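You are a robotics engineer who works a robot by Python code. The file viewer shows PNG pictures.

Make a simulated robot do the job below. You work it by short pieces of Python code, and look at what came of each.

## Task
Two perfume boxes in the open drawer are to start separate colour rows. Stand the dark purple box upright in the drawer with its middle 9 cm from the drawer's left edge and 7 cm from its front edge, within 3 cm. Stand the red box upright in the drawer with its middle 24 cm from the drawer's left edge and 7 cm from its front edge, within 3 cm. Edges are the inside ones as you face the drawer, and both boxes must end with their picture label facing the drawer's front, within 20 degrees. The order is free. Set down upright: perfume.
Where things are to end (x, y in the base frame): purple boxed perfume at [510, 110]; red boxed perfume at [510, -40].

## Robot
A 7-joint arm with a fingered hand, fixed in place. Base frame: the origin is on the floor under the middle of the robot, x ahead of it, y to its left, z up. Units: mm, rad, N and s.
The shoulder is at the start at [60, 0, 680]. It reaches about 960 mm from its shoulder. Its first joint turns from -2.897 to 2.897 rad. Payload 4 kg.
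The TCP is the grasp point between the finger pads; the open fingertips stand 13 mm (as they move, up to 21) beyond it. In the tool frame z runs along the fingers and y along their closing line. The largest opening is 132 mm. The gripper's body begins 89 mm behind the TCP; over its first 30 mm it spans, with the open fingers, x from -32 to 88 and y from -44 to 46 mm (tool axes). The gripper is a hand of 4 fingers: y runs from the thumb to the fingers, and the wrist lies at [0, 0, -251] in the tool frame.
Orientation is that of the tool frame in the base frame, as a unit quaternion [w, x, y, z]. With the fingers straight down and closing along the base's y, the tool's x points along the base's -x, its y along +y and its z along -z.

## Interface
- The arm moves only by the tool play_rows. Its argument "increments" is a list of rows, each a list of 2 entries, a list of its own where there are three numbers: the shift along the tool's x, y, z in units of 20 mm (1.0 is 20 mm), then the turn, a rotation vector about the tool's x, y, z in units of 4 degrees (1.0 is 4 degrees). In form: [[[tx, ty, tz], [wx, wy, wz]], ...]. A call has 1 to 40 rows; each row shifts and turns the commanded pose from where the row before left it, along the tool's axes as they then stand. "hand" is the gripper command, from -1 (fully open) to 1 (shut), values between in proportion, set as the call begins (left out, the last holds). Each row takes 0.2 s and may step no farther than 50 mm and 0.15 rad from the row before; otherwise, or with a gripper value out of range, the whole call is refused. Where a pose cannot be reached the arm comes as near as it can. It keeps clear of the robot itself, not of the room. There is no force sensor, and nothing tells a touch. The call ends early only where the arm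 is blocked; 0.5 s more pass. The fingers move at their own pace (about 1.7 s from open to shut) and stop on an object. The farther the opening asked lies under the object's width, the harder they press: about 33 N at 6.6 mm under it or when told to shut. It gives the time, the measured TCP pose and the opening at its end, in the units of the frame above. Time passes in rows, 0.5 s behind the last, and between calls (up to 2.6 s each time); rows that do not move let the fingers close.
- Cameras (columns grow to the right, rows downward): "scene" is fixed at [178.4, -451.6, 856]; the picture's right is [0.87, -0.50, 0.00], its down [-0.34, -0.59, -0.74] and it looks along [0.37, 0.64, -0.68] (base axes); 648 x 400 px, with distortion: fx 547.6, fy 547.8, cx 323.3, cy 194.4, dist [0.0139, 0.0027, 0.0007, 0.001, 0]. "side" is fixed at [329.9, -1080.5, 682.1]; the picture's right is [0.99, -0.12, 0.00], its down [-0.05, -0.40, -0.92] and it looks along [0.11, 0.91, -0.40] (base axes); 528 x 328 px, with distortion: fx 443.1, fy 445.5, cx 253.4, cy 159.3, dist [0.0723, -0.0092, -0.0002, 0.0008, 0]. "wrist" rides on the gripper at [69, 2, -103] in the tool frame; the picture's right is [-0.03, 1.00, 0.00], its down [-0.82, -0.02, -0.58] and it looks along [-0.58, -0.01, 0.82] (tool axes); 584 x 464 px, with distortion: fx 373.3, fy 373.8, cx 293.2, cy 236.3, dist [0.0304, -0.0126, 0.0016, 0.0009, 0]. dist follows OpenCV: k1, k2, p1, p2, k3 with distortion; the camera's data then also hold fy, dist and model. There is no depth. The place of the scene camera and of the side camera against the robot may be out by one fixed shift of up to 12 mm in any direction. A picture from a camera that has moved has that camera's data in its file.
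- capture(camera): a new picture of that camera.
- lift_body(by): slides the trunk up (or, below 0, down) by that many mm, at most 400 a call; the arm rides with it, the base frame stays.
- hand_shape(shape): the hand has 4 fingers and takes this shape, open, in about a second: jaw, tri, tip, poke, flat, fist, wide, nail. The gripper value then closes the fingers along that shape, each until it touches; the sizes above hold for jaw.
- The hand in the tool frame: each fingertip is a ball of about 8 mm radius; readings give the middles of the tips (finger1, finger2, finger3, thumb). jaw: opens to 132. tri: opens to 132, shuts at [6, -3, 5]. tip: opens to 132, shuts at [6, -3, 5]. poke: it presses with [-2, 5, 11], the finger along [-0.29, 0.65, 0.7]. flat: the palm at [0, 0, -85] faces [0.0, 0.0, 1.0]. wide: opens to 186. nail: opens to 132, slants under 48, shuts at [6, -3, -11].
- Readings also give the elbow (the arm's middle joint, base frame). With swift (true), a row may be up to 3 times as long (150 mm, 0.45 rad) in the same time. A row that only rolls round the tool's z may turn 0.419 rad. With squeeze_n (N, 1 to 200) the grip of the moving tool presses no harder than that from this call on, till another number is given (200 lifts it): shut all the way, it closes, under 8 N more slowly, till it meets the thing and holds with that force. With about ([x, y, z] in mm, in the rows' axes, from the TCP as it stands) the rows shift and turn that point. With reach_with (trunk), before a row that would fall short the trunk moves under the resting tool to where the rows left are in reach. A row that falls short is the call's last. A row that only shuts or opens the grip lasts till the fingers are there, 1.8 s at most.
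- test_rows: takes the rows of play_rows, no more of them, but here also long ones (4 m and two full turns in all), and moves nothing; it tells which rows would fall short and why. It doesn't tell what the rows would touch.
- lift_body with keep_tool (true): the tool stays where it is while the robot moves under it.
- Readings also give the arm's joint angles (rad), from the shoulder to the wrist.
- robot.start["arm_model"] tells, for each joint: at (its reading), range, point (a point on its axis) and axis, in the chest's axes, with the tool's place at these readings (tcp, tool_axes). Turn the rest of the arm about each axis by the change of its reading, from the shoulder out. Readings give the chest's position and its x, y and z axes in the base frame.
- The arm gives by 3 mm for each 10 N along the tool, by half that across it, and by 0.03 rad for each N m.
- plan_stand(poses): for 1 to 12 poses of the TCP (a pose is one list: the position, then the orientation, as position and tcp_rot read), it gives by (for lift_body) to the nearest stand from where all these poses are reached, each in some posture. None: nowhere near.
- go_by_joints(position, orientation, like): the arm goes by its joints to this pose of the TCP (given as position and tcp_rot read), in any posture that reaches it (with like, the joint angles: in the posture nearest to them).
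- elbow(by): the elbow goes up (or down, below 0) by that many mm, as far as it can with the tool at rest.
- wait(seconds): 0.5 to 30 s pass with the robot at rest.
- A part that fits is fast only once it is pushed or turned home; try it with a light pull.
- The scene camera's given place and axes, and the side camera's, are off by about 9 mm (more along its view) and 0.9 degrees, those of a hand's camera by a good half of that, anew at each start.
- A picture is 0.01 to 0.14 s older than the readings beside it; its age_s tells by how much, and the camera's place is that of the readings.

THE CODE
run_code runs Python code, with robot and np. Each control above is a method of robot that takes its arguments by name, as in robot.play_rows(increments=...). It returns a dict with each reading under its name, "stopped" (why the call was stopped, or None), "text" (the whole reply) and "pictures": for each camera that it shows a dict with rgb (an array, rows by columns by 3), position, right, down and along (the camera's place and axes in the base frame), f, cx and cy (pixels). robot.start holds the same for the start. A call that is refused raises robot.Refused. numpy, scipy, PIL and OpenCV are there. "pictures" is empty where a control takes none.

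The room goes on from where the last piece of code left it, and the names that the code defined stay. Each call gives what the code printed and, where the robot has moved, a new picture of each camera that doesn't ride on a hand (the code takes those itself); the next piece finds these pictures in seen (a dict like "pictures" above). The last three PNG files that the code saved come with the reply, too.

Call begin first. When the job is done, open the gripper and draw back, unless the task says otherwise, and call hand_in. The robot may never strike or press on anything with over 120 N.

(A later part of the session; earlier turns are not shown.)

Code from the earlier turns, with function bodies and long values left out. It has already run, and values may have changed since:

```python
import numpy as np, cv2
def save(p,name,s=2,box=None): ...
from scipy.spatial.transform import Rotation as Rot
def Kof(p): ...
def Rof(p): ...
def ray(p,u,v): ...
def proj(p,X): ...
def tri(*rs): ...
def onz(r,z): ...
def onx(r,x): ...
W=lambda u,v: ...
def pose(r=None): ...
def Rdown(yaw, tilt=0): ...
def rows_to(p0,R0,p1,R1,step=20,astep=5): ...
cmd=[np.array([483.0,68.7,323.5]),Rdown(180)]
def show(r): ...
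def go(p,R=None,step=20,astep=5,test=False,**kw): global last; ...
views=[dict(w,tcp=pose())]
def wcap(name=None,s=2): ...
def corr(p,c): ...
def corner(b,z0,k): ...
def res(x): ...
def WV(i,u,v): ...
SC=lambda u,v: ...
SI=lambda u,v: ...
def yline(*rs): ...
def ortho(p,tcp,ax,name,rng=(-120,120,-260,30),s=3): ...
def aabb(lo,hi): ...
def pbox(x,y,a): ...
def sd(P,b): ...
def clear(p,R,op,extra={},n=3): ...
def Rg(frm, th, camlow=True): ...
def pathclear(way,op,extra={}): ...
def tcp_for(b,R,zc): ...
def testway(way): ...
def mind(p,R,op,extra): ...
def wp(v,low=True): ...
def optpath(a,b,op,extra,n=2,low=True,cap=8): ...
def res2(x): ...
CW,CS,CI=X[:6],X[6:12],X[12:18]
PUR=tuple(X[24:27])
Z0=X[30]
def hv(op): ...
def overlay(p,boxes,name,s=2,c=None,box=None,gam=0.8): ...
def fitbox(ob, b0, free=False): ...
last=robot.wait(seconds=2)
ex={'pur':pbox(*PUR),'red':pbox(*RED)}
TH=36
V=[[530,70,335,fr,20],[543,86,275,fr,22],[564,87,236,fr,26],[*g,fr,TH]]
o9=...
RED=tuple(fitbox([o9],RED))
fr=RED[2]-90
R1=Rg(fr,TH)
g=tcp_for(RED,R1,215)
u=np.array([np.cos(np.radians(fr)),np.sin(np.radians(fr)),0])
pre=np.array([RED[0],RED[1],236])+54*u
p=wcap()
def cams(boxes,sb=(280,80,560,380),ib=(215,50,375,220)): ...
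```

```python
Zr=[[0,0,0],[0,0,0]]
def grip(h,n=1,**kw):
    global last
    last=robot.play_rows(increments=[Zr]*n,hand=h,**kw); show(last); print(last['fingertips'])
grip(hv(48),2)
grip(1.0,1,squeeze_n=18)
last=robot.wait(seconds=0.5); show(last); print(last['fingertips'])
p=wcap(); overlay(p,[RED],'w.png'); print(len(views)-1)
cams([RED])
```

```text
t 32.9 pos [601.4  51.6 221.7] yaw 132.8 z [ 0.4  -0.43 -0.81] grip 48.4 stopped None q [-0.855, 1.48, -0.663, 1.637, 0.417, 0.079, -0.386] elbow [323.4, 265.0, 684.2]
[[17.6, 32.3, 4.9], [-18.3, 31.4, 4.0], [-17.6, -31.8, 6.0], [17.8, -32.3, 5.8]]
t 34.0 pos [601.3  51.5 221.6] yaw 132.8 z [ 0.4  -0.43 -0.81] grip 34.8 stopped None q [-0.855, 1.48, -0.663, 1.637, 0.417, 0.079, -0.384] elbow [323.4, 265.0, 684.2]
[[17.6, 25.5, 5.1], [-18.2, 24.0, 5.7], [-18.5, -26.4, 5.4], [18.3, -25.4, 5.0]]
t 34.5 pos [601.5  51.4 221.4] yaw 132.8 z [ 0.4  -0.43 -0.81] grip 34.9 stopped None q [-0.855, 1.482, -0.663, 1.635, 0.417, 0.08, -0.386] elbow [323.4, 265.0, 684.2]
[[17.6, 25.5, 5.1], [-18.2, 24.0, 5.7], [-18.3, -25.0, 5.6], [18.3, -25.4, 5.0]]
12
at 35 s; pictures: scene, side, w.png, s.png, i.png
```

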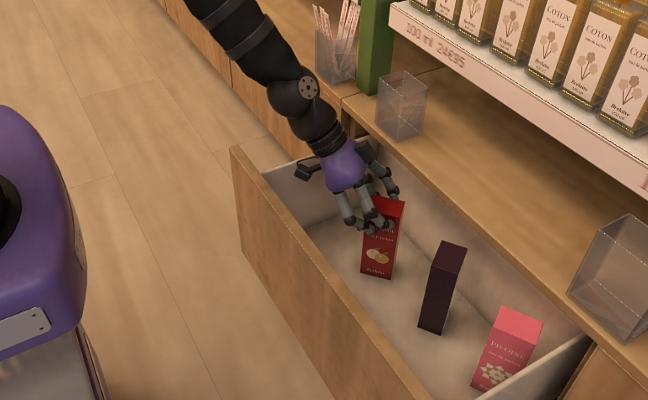

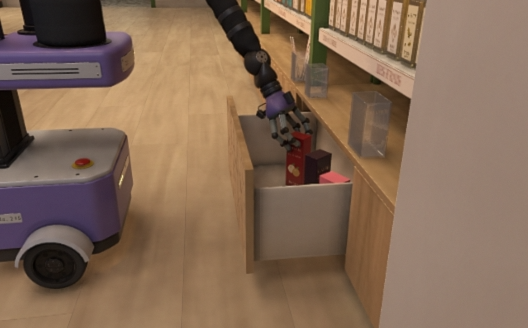

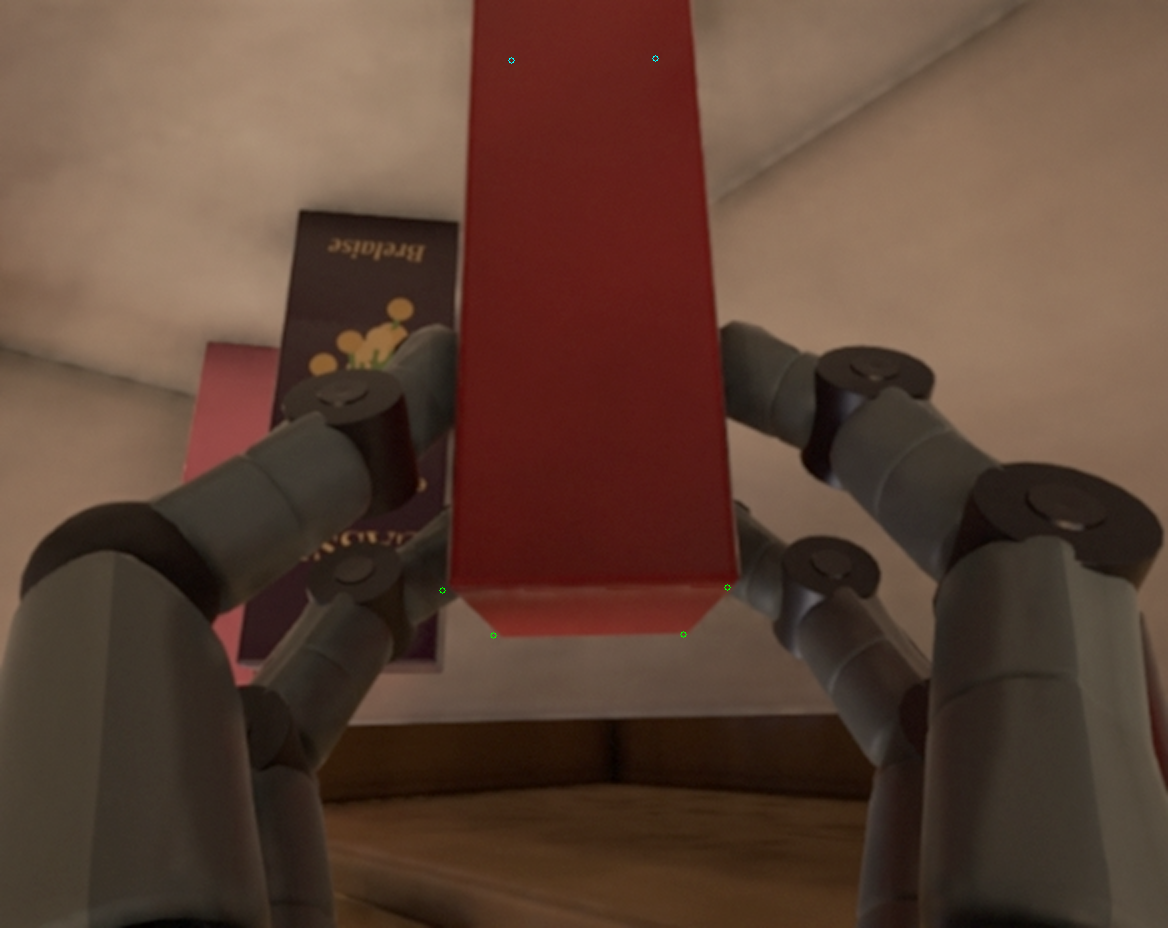

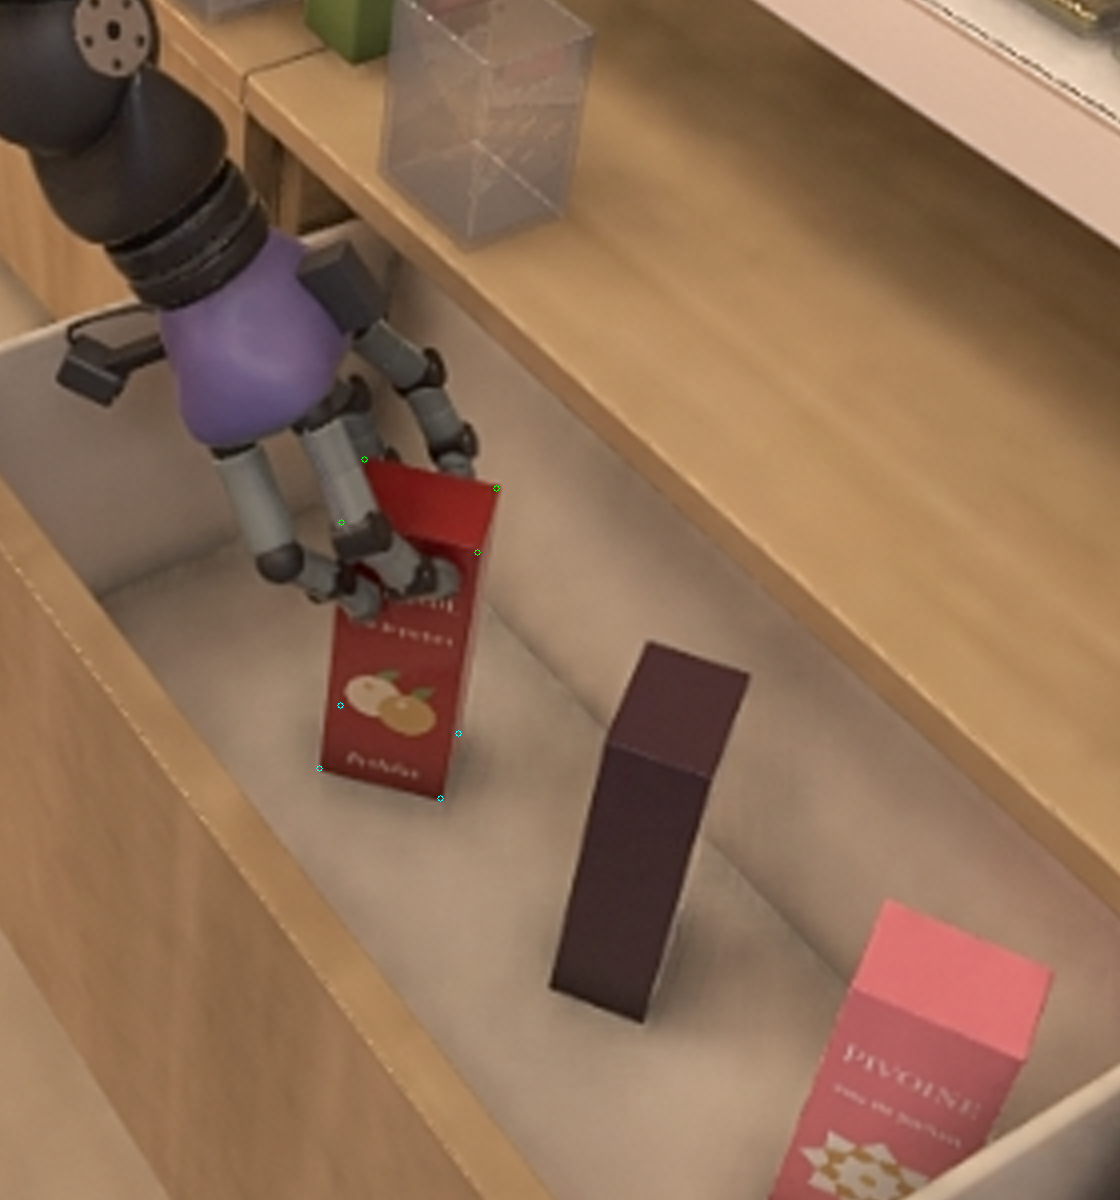

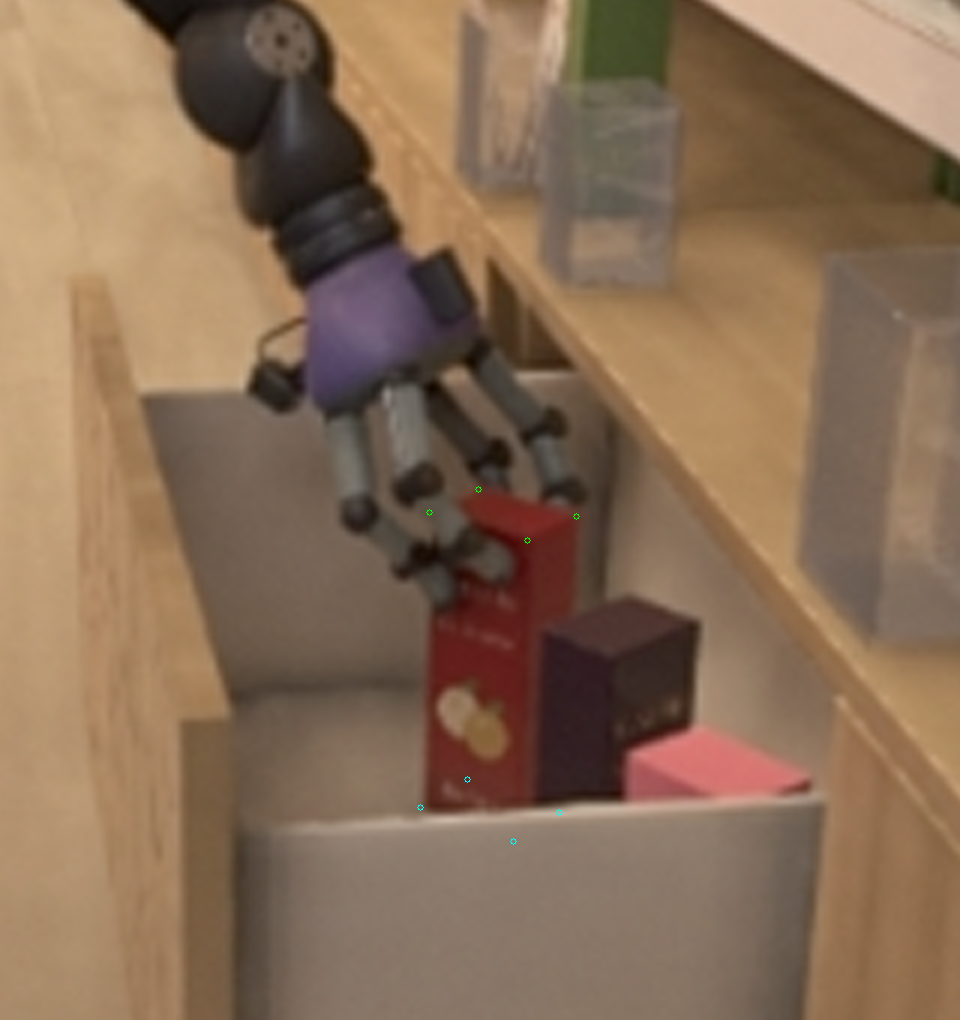

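```python
Gp,GR=pose(); cmd[0],cmd[1]=Gp.copy(),GR
print(GR.as_matrix(), np.degrees((R1.inv()*GR).as_rotvec()))
def held(b,Gp,GR):
    P,R=pose(); c=np.array([b[0],b[1],Z0]); D=R*GR.inv(); c2=P+D.apply(c-Gp); M=D.as_matrix()
    return (c2[0],c2[1],b[2]+np.degrees(np.arctan2(M[1,0],M[0,0])),c2[2]-Z0)
go(Gp+[0,0,8],step=4); go(Gp+[-30,-5,15],step=8)
p=wcap(); hb=held(RED,Gp,GR); print(hb); overlay(p,[hb],'w.png'); cams([hb])
```

```text
[[-0.55  0.73  0.4 ]
 [ 0.59  0.68 -0.43]
 [-0.59 -0.   -0.81]] [ 0.07 -0.05 -0.11]
t 35.4 pos [599.1  52.1 229.8] yaw 132.7 z [ 0.4  -0.43 -0.81] grip 34.9 stopped None q [-0.859, 1.456, -0.663, 1.658, 0.41, 0.079, -0.391] elbow [321.7, 265.0, 693.9]
t 36.6 pos [570.9  47.3 236.2] yaw 132.7 z [ 0.4  -0.43 -0.81] grip 34.9 stopped None q [-0.888, 1.415, -0.637, 1.778, 0.41, 0.0, -0.387] elbow [311.9, 273.0, 709.0]
(np.float64(570.8162049009737), np.float64(46.48007806779112), np.float64(222.65665928000686), np.float64(14.794211555319706))
at 37 s; pictures: scene, side, w.png, s.png, i.png
```

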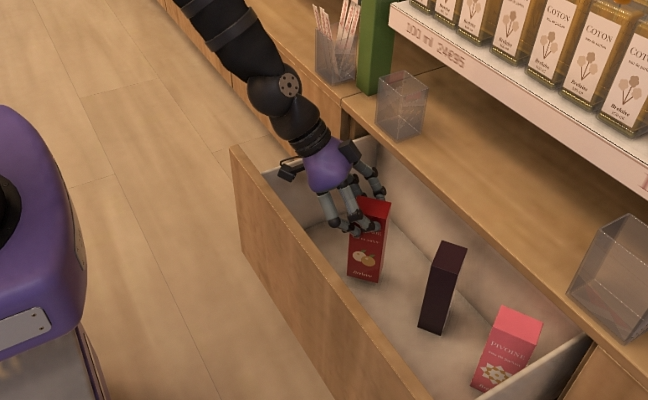

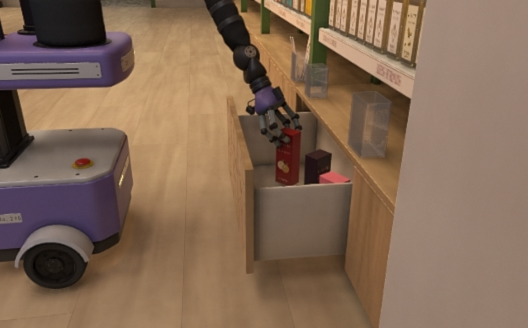

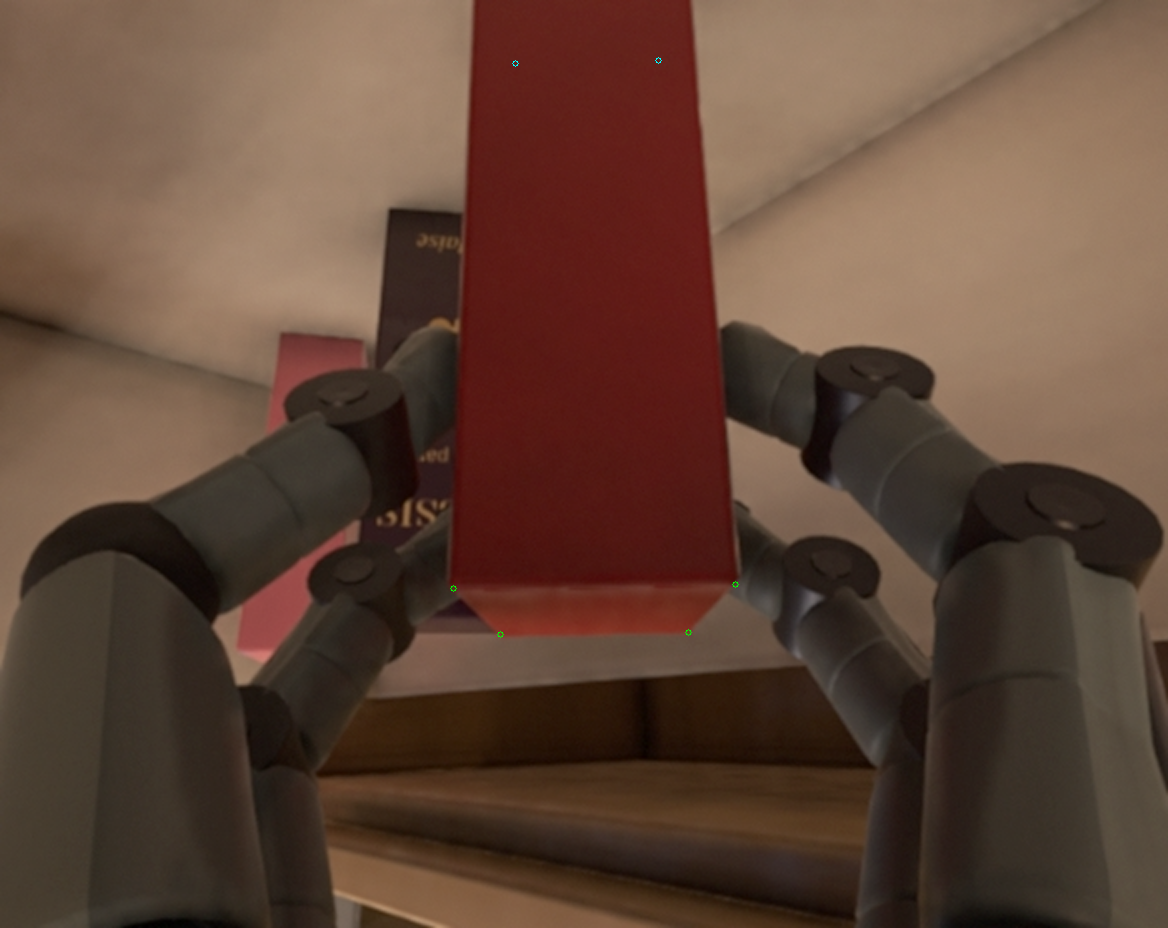

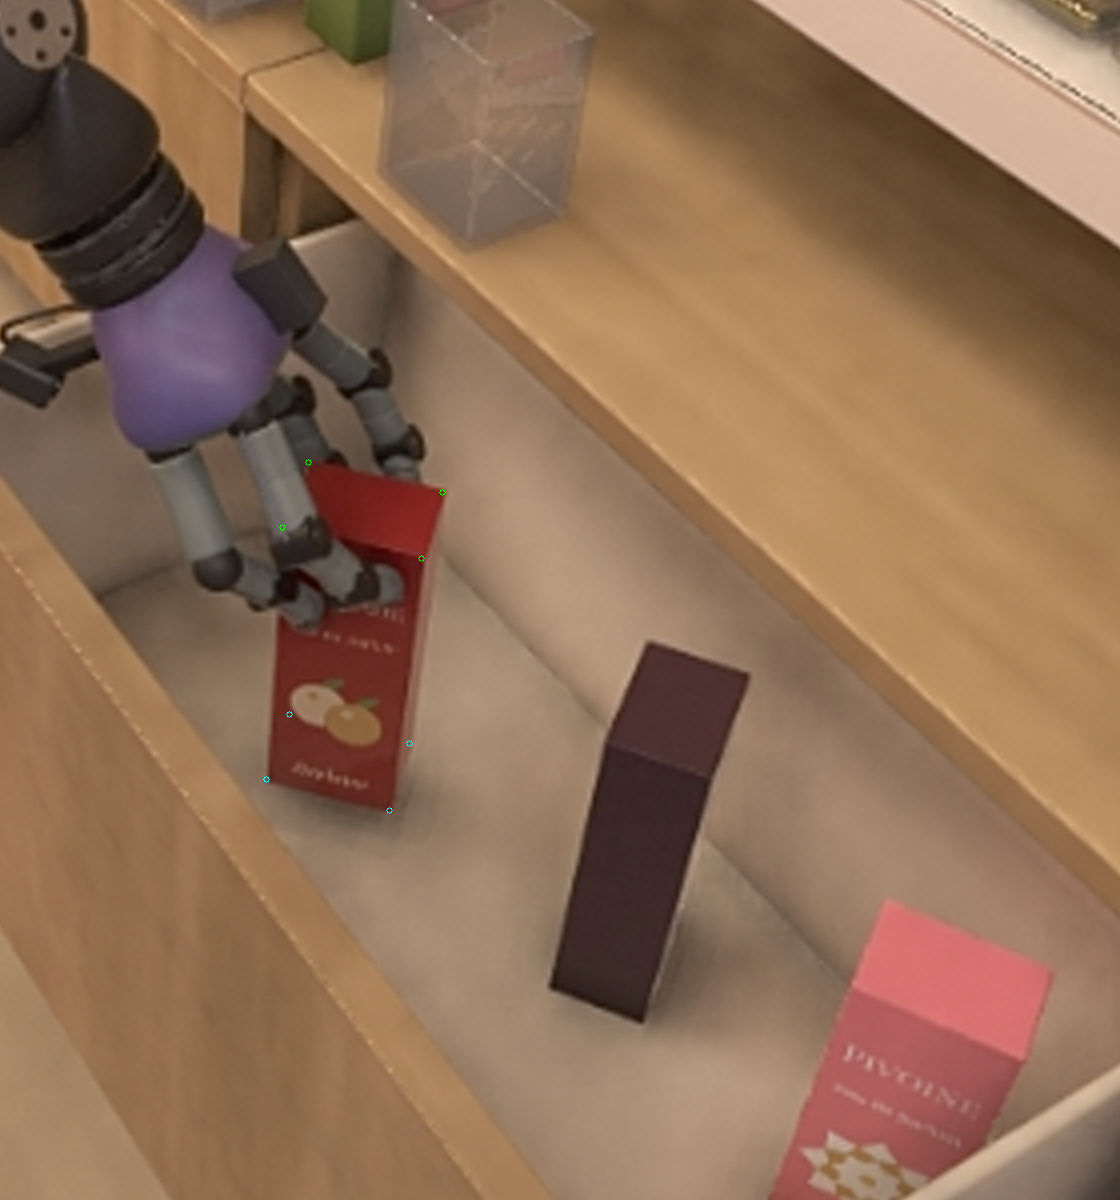

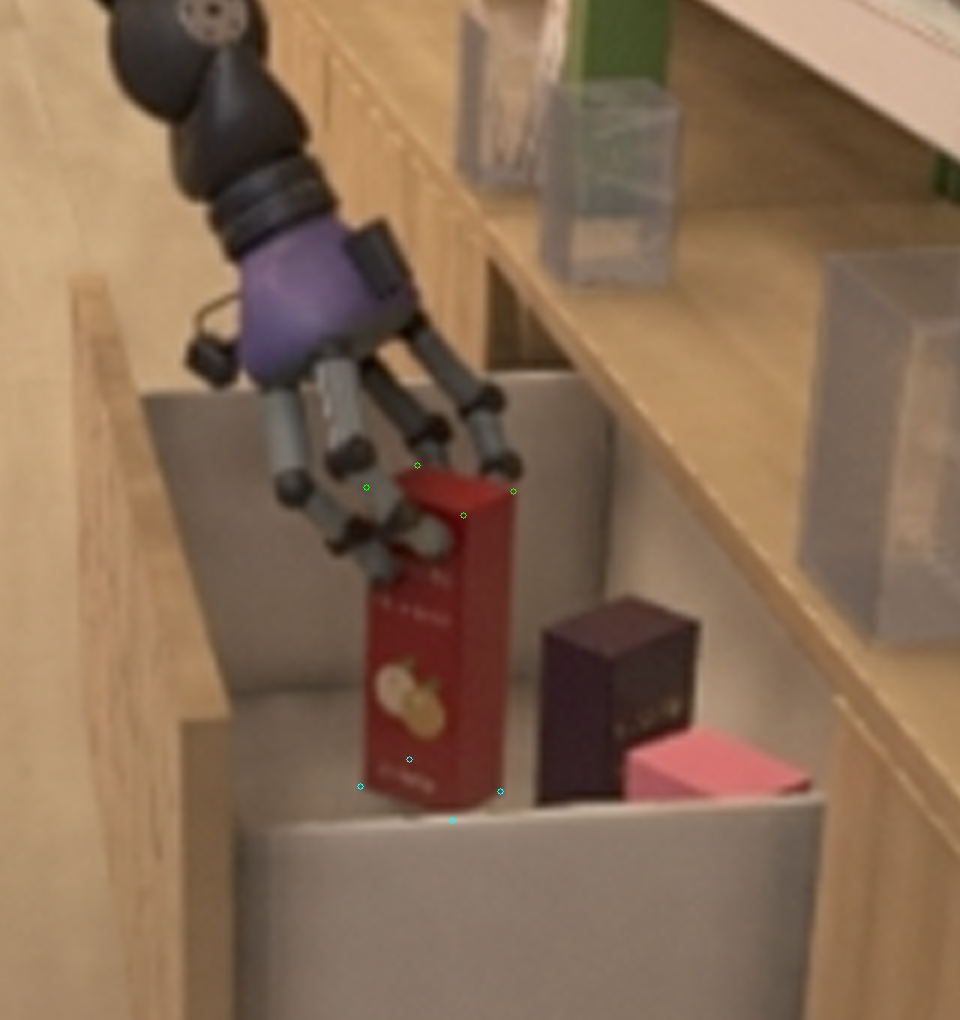

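```python
def place_pose(b,Gp,GR,x,y,yaw,dz):
    D=Rot.from_rotvec([0,0,np.radians(yaw-b[2])]); c=np.array([b[0],b[1],Z0])
    return np.array([x,y,Z0+dz])+D.apply(Gp-c), D*GR
way=[place_pose(RED,Gp,GR,540,0,190,14),place_pose(RED,Gp,GR,512,-33,180,12)]
pathclear([tuple(cmd)]+way,36,{'pur':pbox(*PUR)})
go(*way[0],step=12,astep=4); go(*way[1],step=8,astep=3)
p=wcap(); hb=held(RED,Gp,GR); print(hb); overlay(p,[hb],'w.png'); cams([hb])
```

```text
[541.   1. 235.] [(25, 'frontin', 'cam', 0.0), (27, 'front', 'cam', 0.0), (32, 'counter', 'finger', 0.0), (34, 'left', 'cam', 0.0)]
[513. -32. 233.] [(11, 'frontin', 'finger', 1.0), (21, 'front', 'finger', 1.0), (41, 'counter', 'finger', 0.0), (47, 'left', 'cam', 0.0)]
t 38.9 pos [538.2   1.8 234.4] yaw 100.4 z [ 0.1  -0.58 -0.81] grip 34.9 stopped None q [-0.925, 1.569, -0.831, 1.623, 0.714, 0.487, -0.155] elbow [304.0, 280.0, 658.8]
t 40.5 pos [511.6 -30.7 232.7] yaw 90.1 z [-0.   -0.59 -0.81] grip 34.9 stopped None q [-0.876, 1.574, -0.829, 1.656, 0.745, 0.536, -0.084] elbow [315.3, 264.8, 659.4]
(np.float64(510.62964939140505), np.float64(-31.305754495527488), np.float64(180.00526273249346), np.float64(11.296631081817836))
at 40 s; pictures: scene, side, w.png, s.png, i.png
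```

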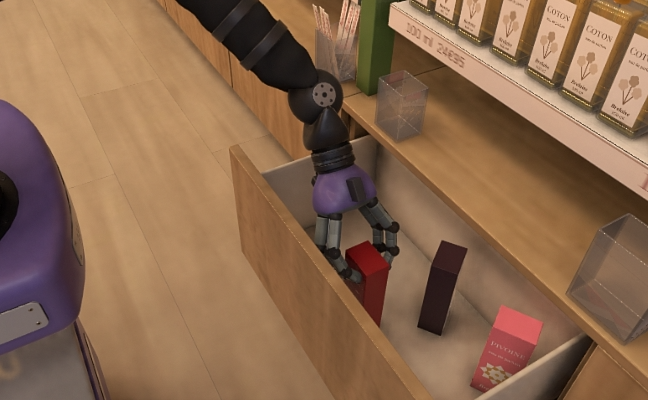

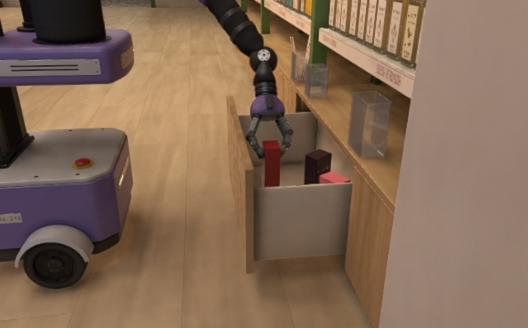

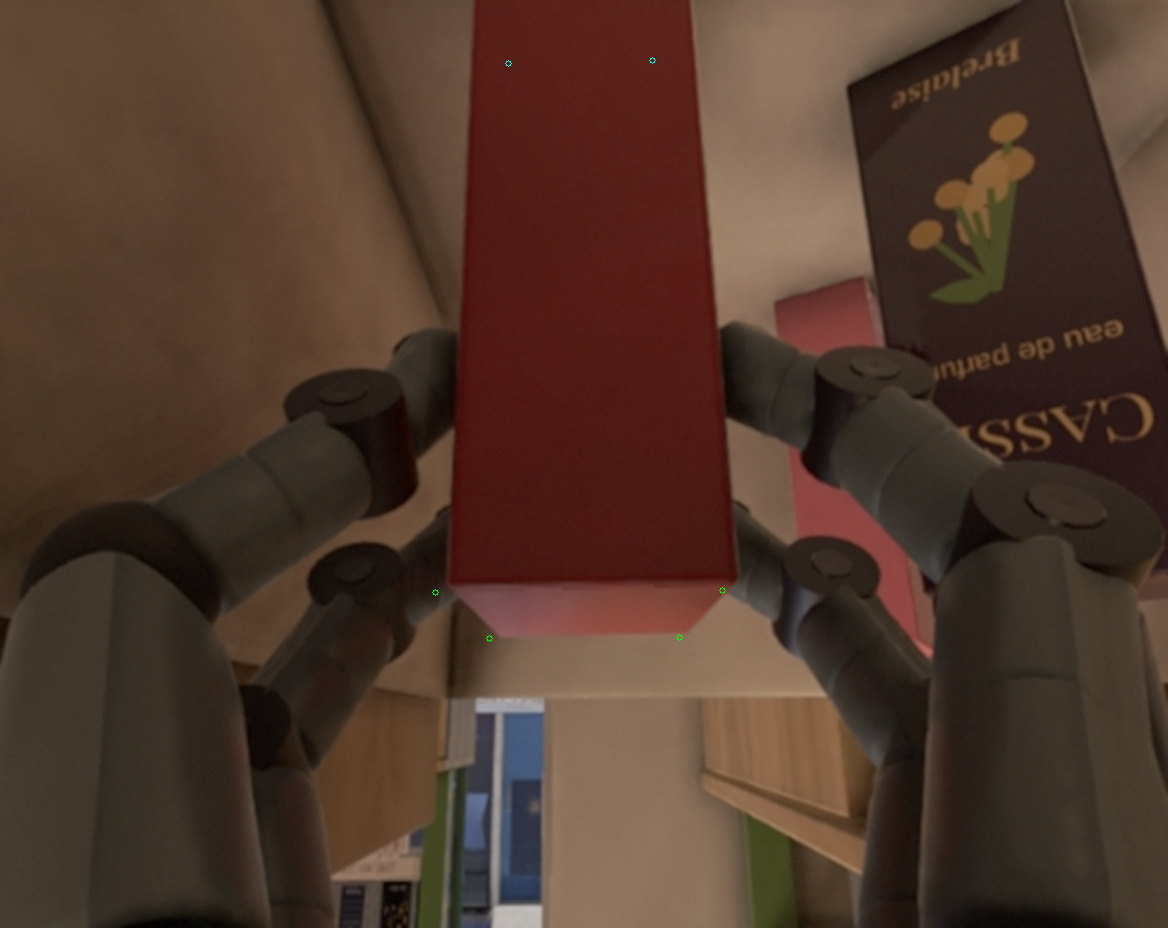

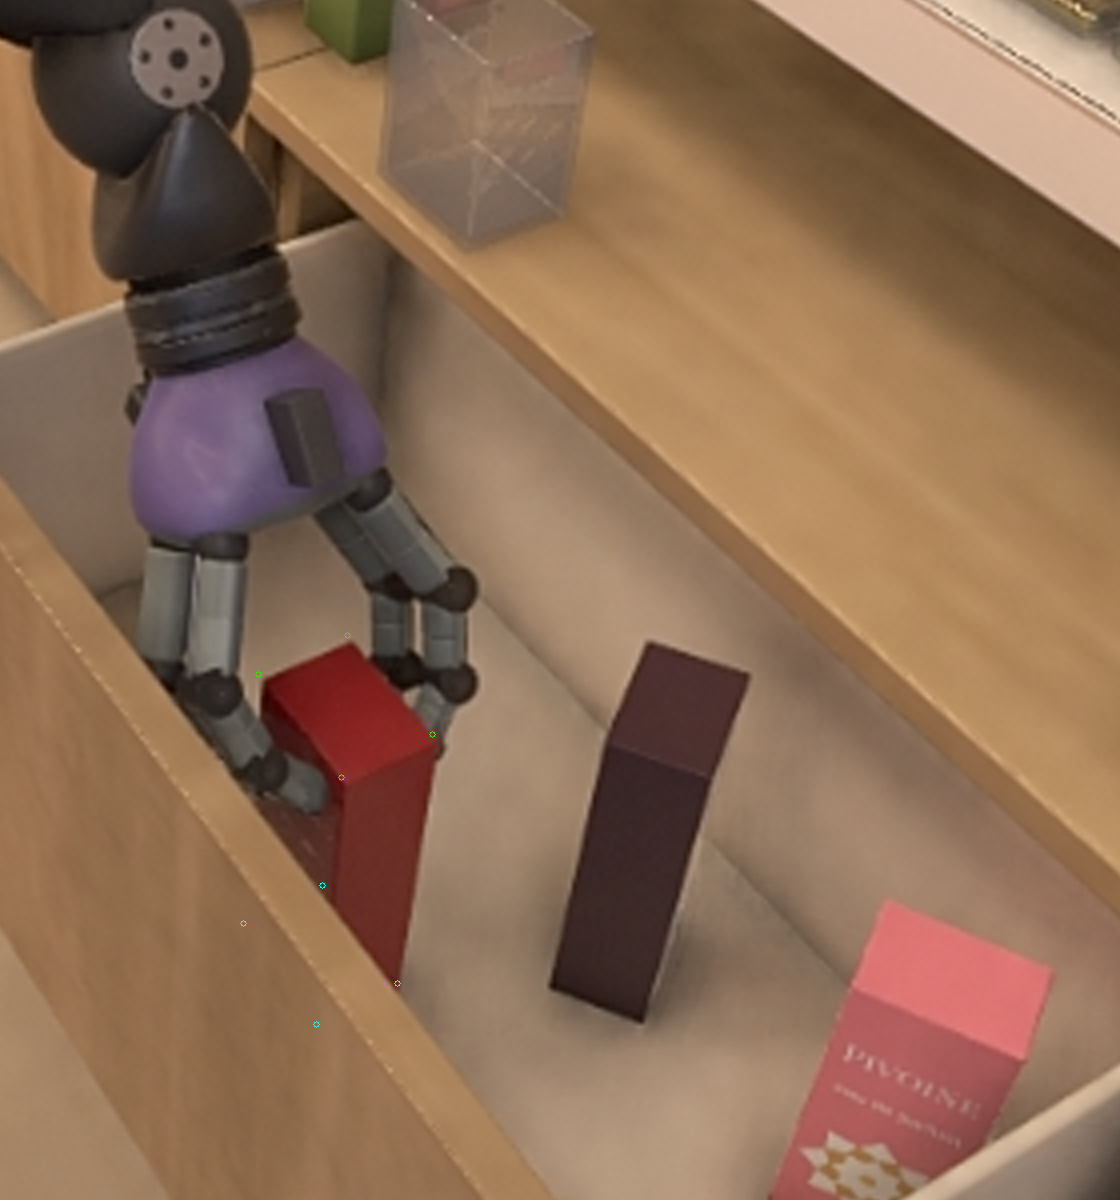

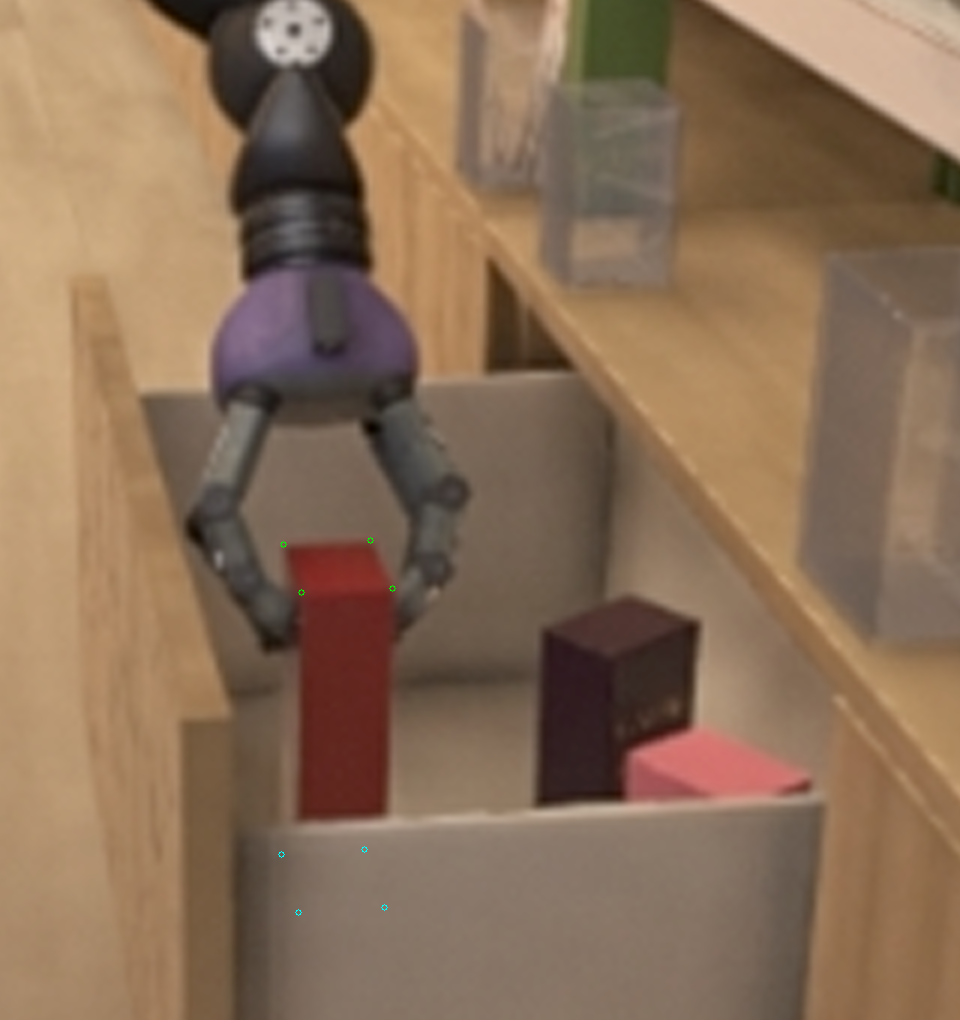

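```python
go(*place_pose(RED,Gp,GR,512,-33,180,2),step=3); 
go(*place_pose(RED,Gp,GR,512,-33,180,-2),step=1.5)
p=wcap(); hb=held(RED,Gp,GR); print(hb); overlay(p,[hb],'w.png'); cams([(hb[0],hb[1],hb[2])])
```

```text
t 41.6 pos [510.7 -31.3 222. ] yaw 90.2 z [-0.   -0.58 -0.81] grip 34.9 stopped None q [-0.869, 1.595, -0.822, 1.635, 0.747, 0.532, -0.073] elbow [318.0, 265.0, 652.4]
t 42.4 pos [511.7 -31.7 220.6] yaw 90.2 z [-0.   -0.58 -0.81] grip 35.2 stopped None q [-0.869, 1.599, -0.82, 1.63, 0.747, 0.534, -0.07] elbow [319.9, 261.9, 649.0]
(np.float64(510.6739823940158), np.float64(-32.25039212957291), np.float64(180.08228763966403), np.float64(-0.8031877098209605))
at 42 s; pictures: scene, side, w.png, s.png, i.png
```

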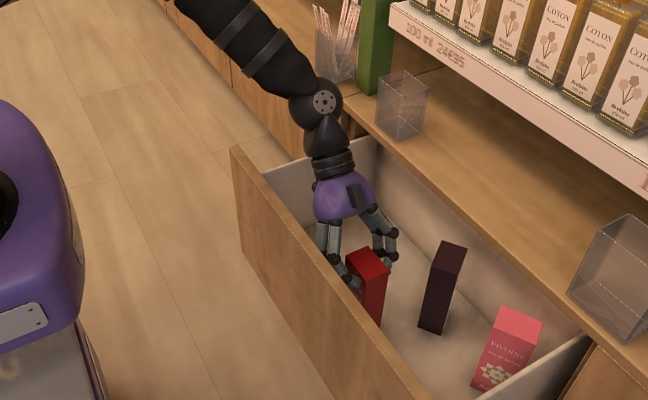

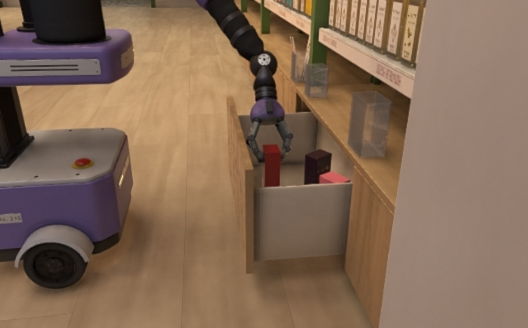

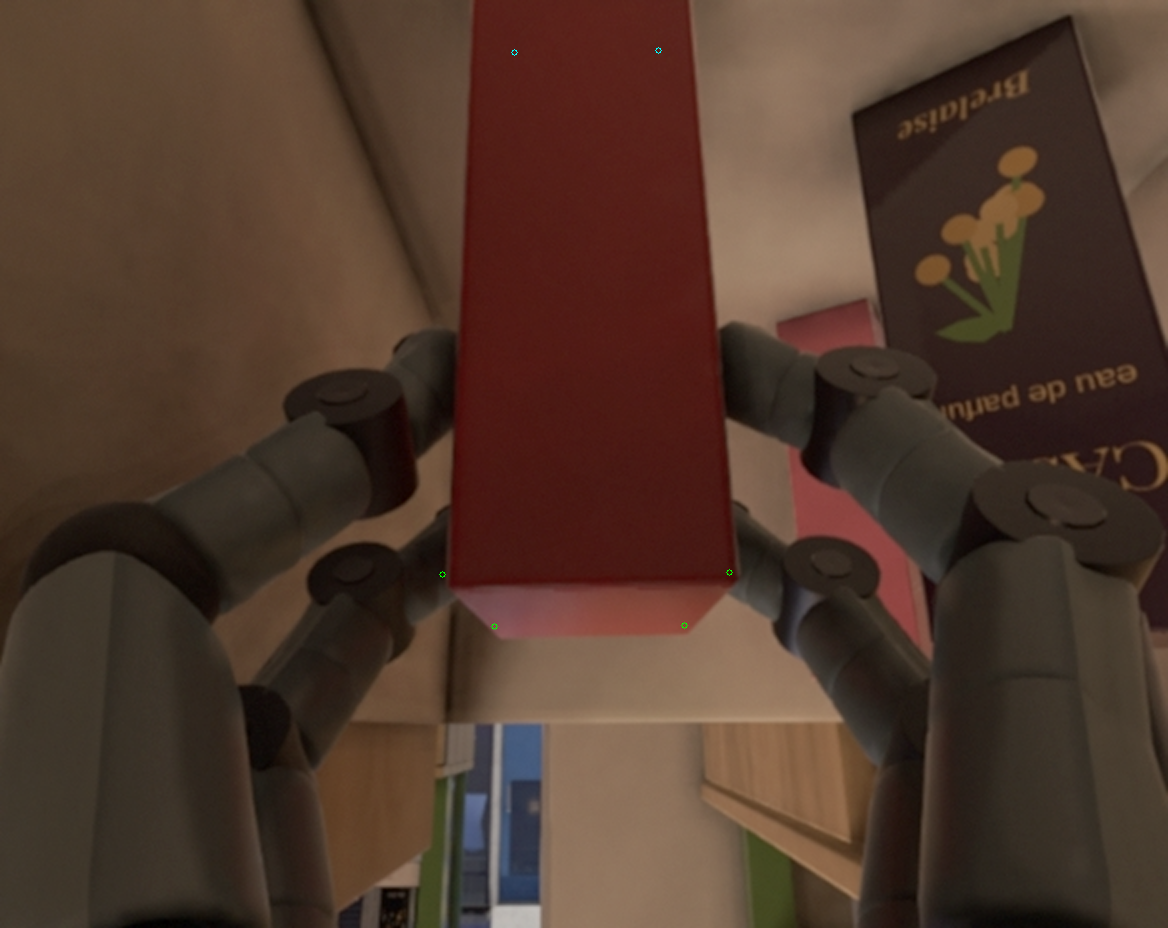

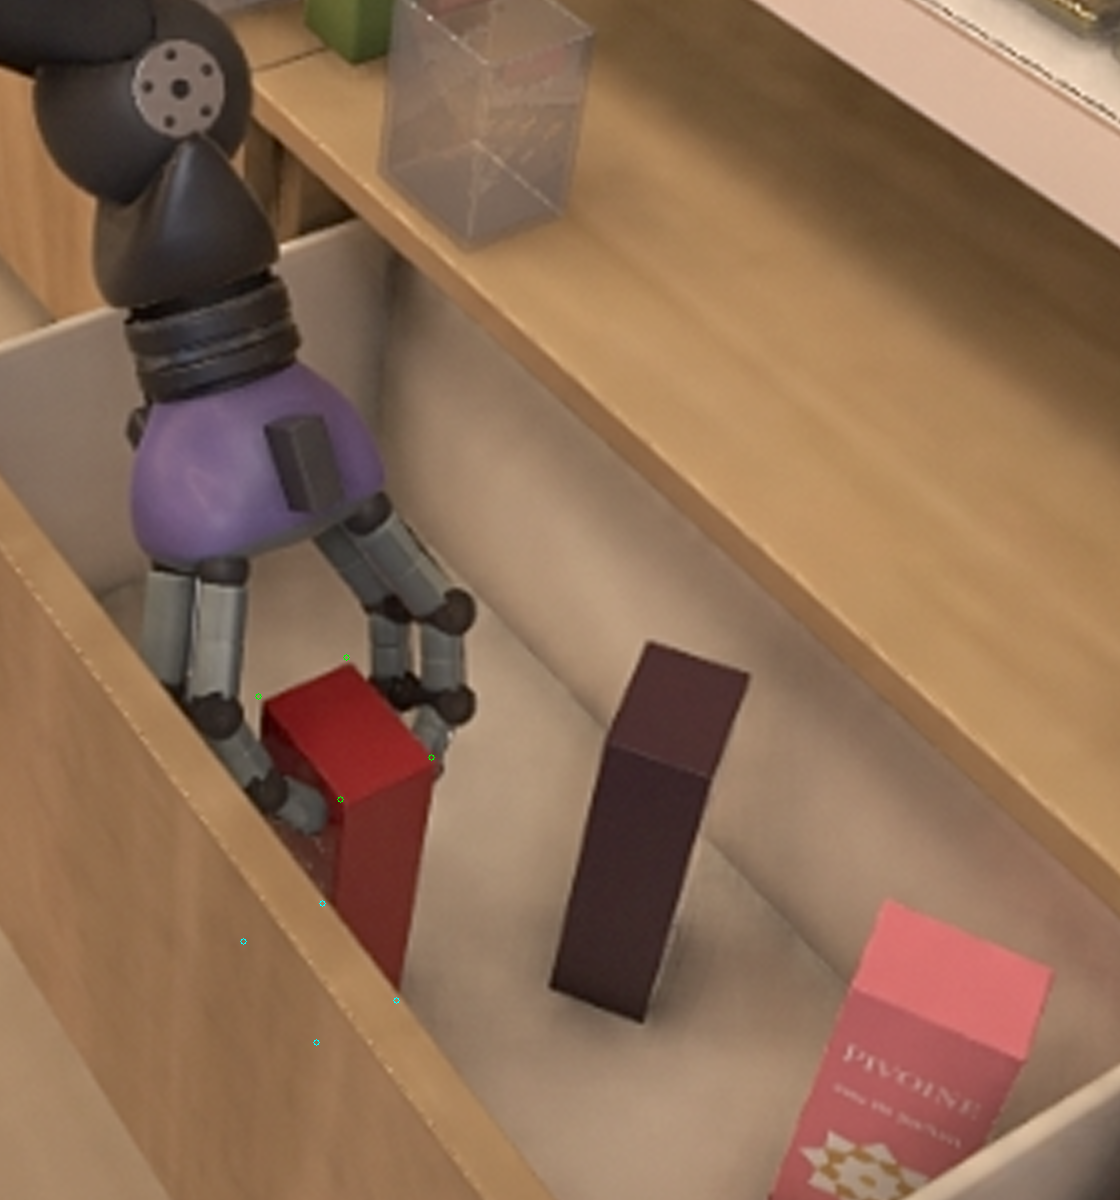

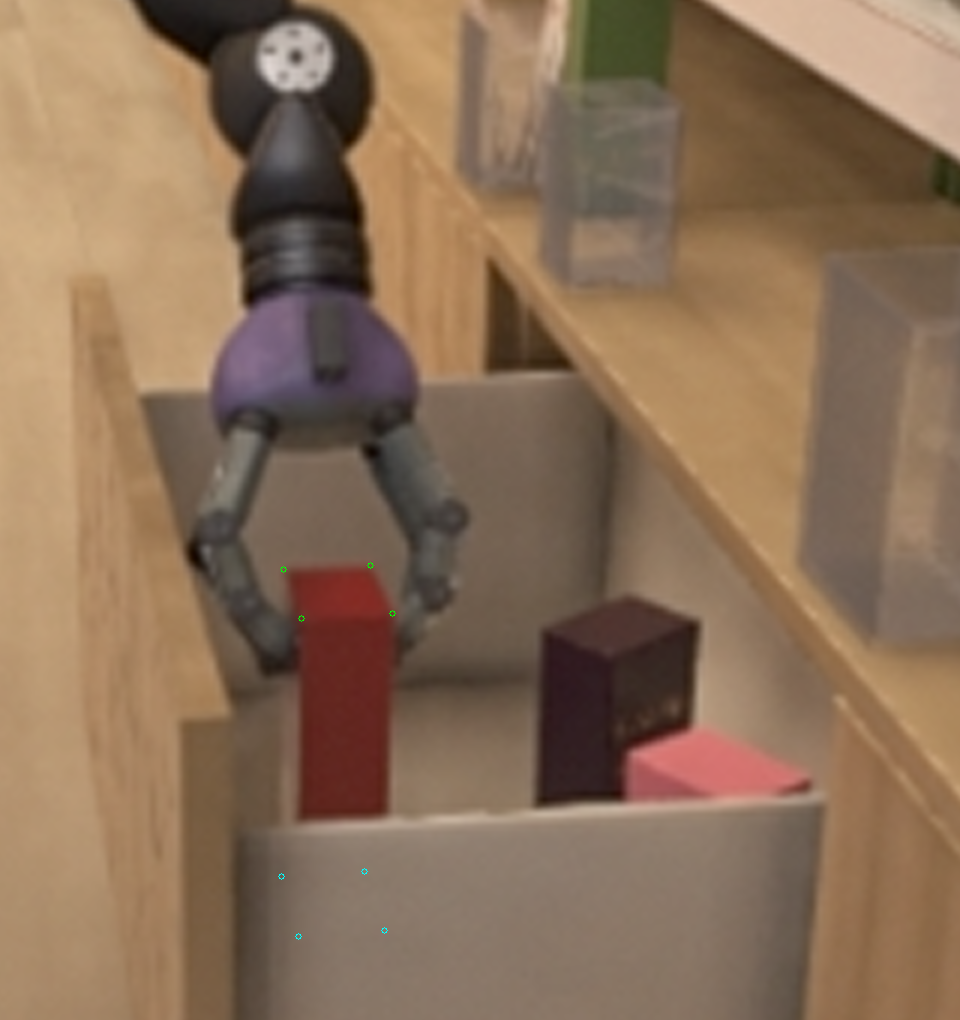

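```python
grip(hv(44),2); grip(hv(53),2)
p=wcap(); REDF=(hb[0],hb[1],hb[2]); overlay(p,[REDF],'w.png'); 
P,R=pose()
way=[(P+[1,10,45],R),(P+[12,25,90],R),(np.array([525,10,380]),Rg(100,20))]
pathclear([(P,R)]+way,53,{'red':pbox(*REDF),'pur':pbox(*PUR)})
```

```text
t 43.6 pos [512.6 -31.7 218.6] yaw 90.2 z [ 0.   -0.58 -0.81] grip 44.4 stopped None q [-0.866, 1.604, -0.82, 1.625, 0.747, 0.532, -0.068] elbow [318.9, 263.9, 651.2]
[[17.6, 29.8, 4.2], [-18.5, 28.8, 5.4], [-18.6, -29.9, 5.1], [17.1, -29.7, 5.4]]
t 44.4 pos [512.7 -31.6 218.6] yaw 90.2 z [ 0.   -0.58 -0.81] grip 53.2 stopped None q [-0.866, 1.604, -0.82, 1.625, 0.747, 0.532, -0.068] elbow [318.9, 263.9, 651.2]
[[18.1, 34.0, 4.5], [-18.5, 34.1, 4.9], [-18.2, -33.9, 5.1], [17.8, -34.7, 5.4]]
[514. -22. 264.] [(4, 'red', 'finger', 0.5), (6, 'frontin', 'finger', 0.0), (16, 'front', 'finger', 0.0), (44, 'pur', 'finger', 0.0)]
[525.  -7. 309.] [(5, 'red', 'finger', 0.0), (12, 'frontin', 'finger', 0.0), (17, 'front', 'finger', 0.0), (36, 'counter', 'finger', 0.93)]
[525  10 380] [(31, 'front', 'finger', 0.0), (36, 'counter', 'finger', 0.0), (42, 'frontin', 'finger', 0.0), (42, 'red', 'finger', 0.0)]
at 44 s; pictures: scene, side, w.png
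```

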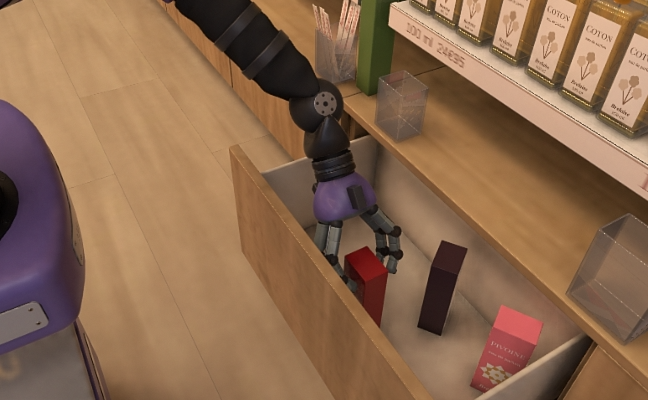

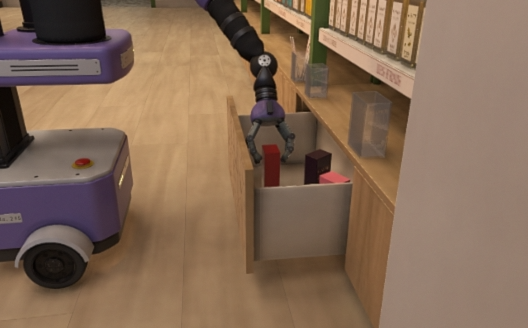

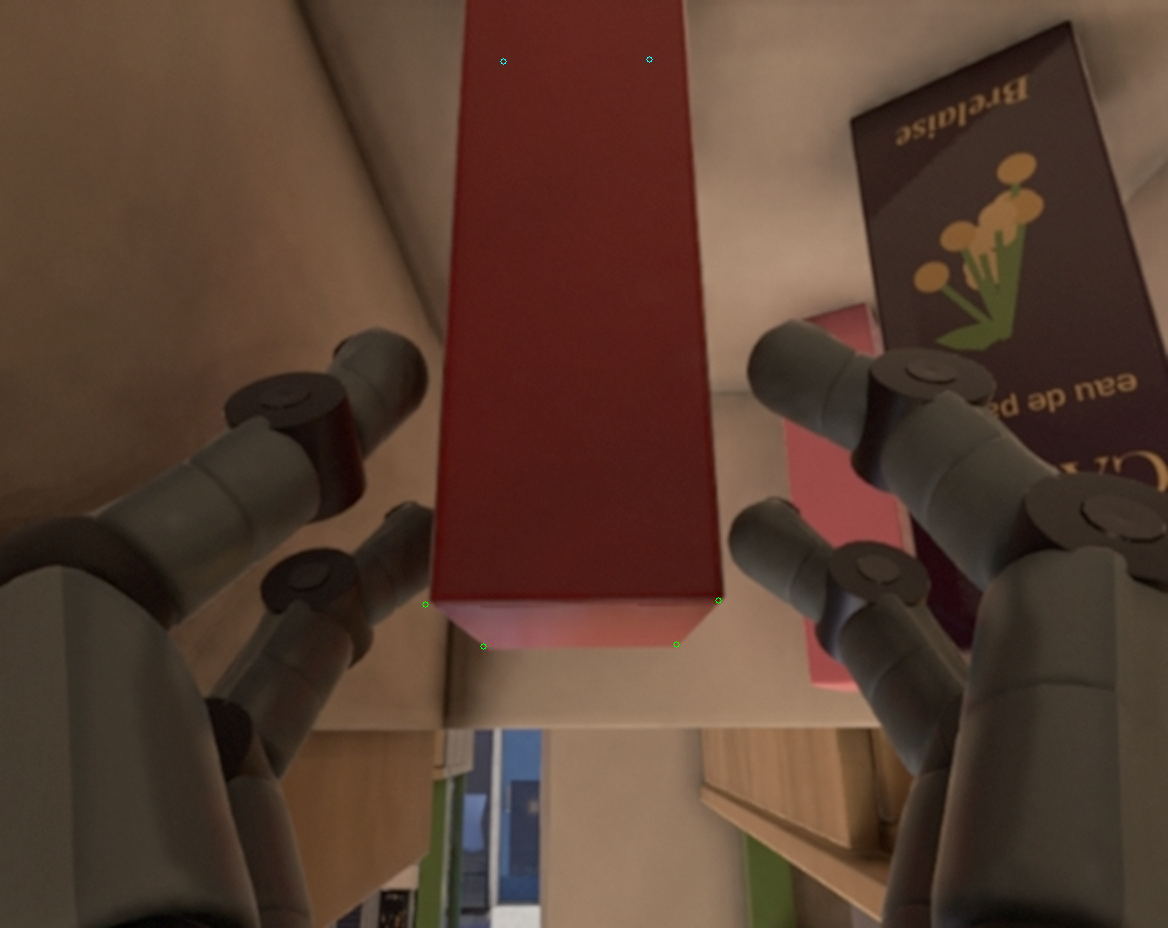

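```python
cmd[0],cmd[1]=pose(); P,R=pose()
go(P+[-0.5,12,48],step=8); go(P+[10,25,95],step=15); go([522,20,380],Rg(110,10))
p=wcap(); overlay(p,[REDF,PUR],'w.png'); print(len(views)-1); cams([REDF,PUR])
```

```text
t 46.1 pos [509.9 -20.  265.5] yaw 90.2 z [ 0.   -0.58 -0.81] grip 53.5 stopped None q [-0.913, 1.497, -0.85, 1.712, 0.71, 0.562, -0.082] elbow [307.2, 275.7, 689.5]
t 47.4 pos [520.6  -6.4 313.2] yaw 90.2 z [ 0.   -0.58 -0.81] grip 53.5 stopped None q [-0.955, 1.4, -0.923, 1.749, 0.661, 0.644, -0.098] elbow [296.4, 282.9, 718.7]
t 49.2 pos [521.7  21.3 380.9] yaw 109.7 z [ 0.06 -0.16 -0.98] grip 53.5 stopped None q [-0.592, 0.874, -0.585, 1.96, 0.648, 0.45, -0.742] elbow [324.7, 152.0, 892.4]
17
at 49 s; pictures: scene, side, w.png, s.png, i.png
```

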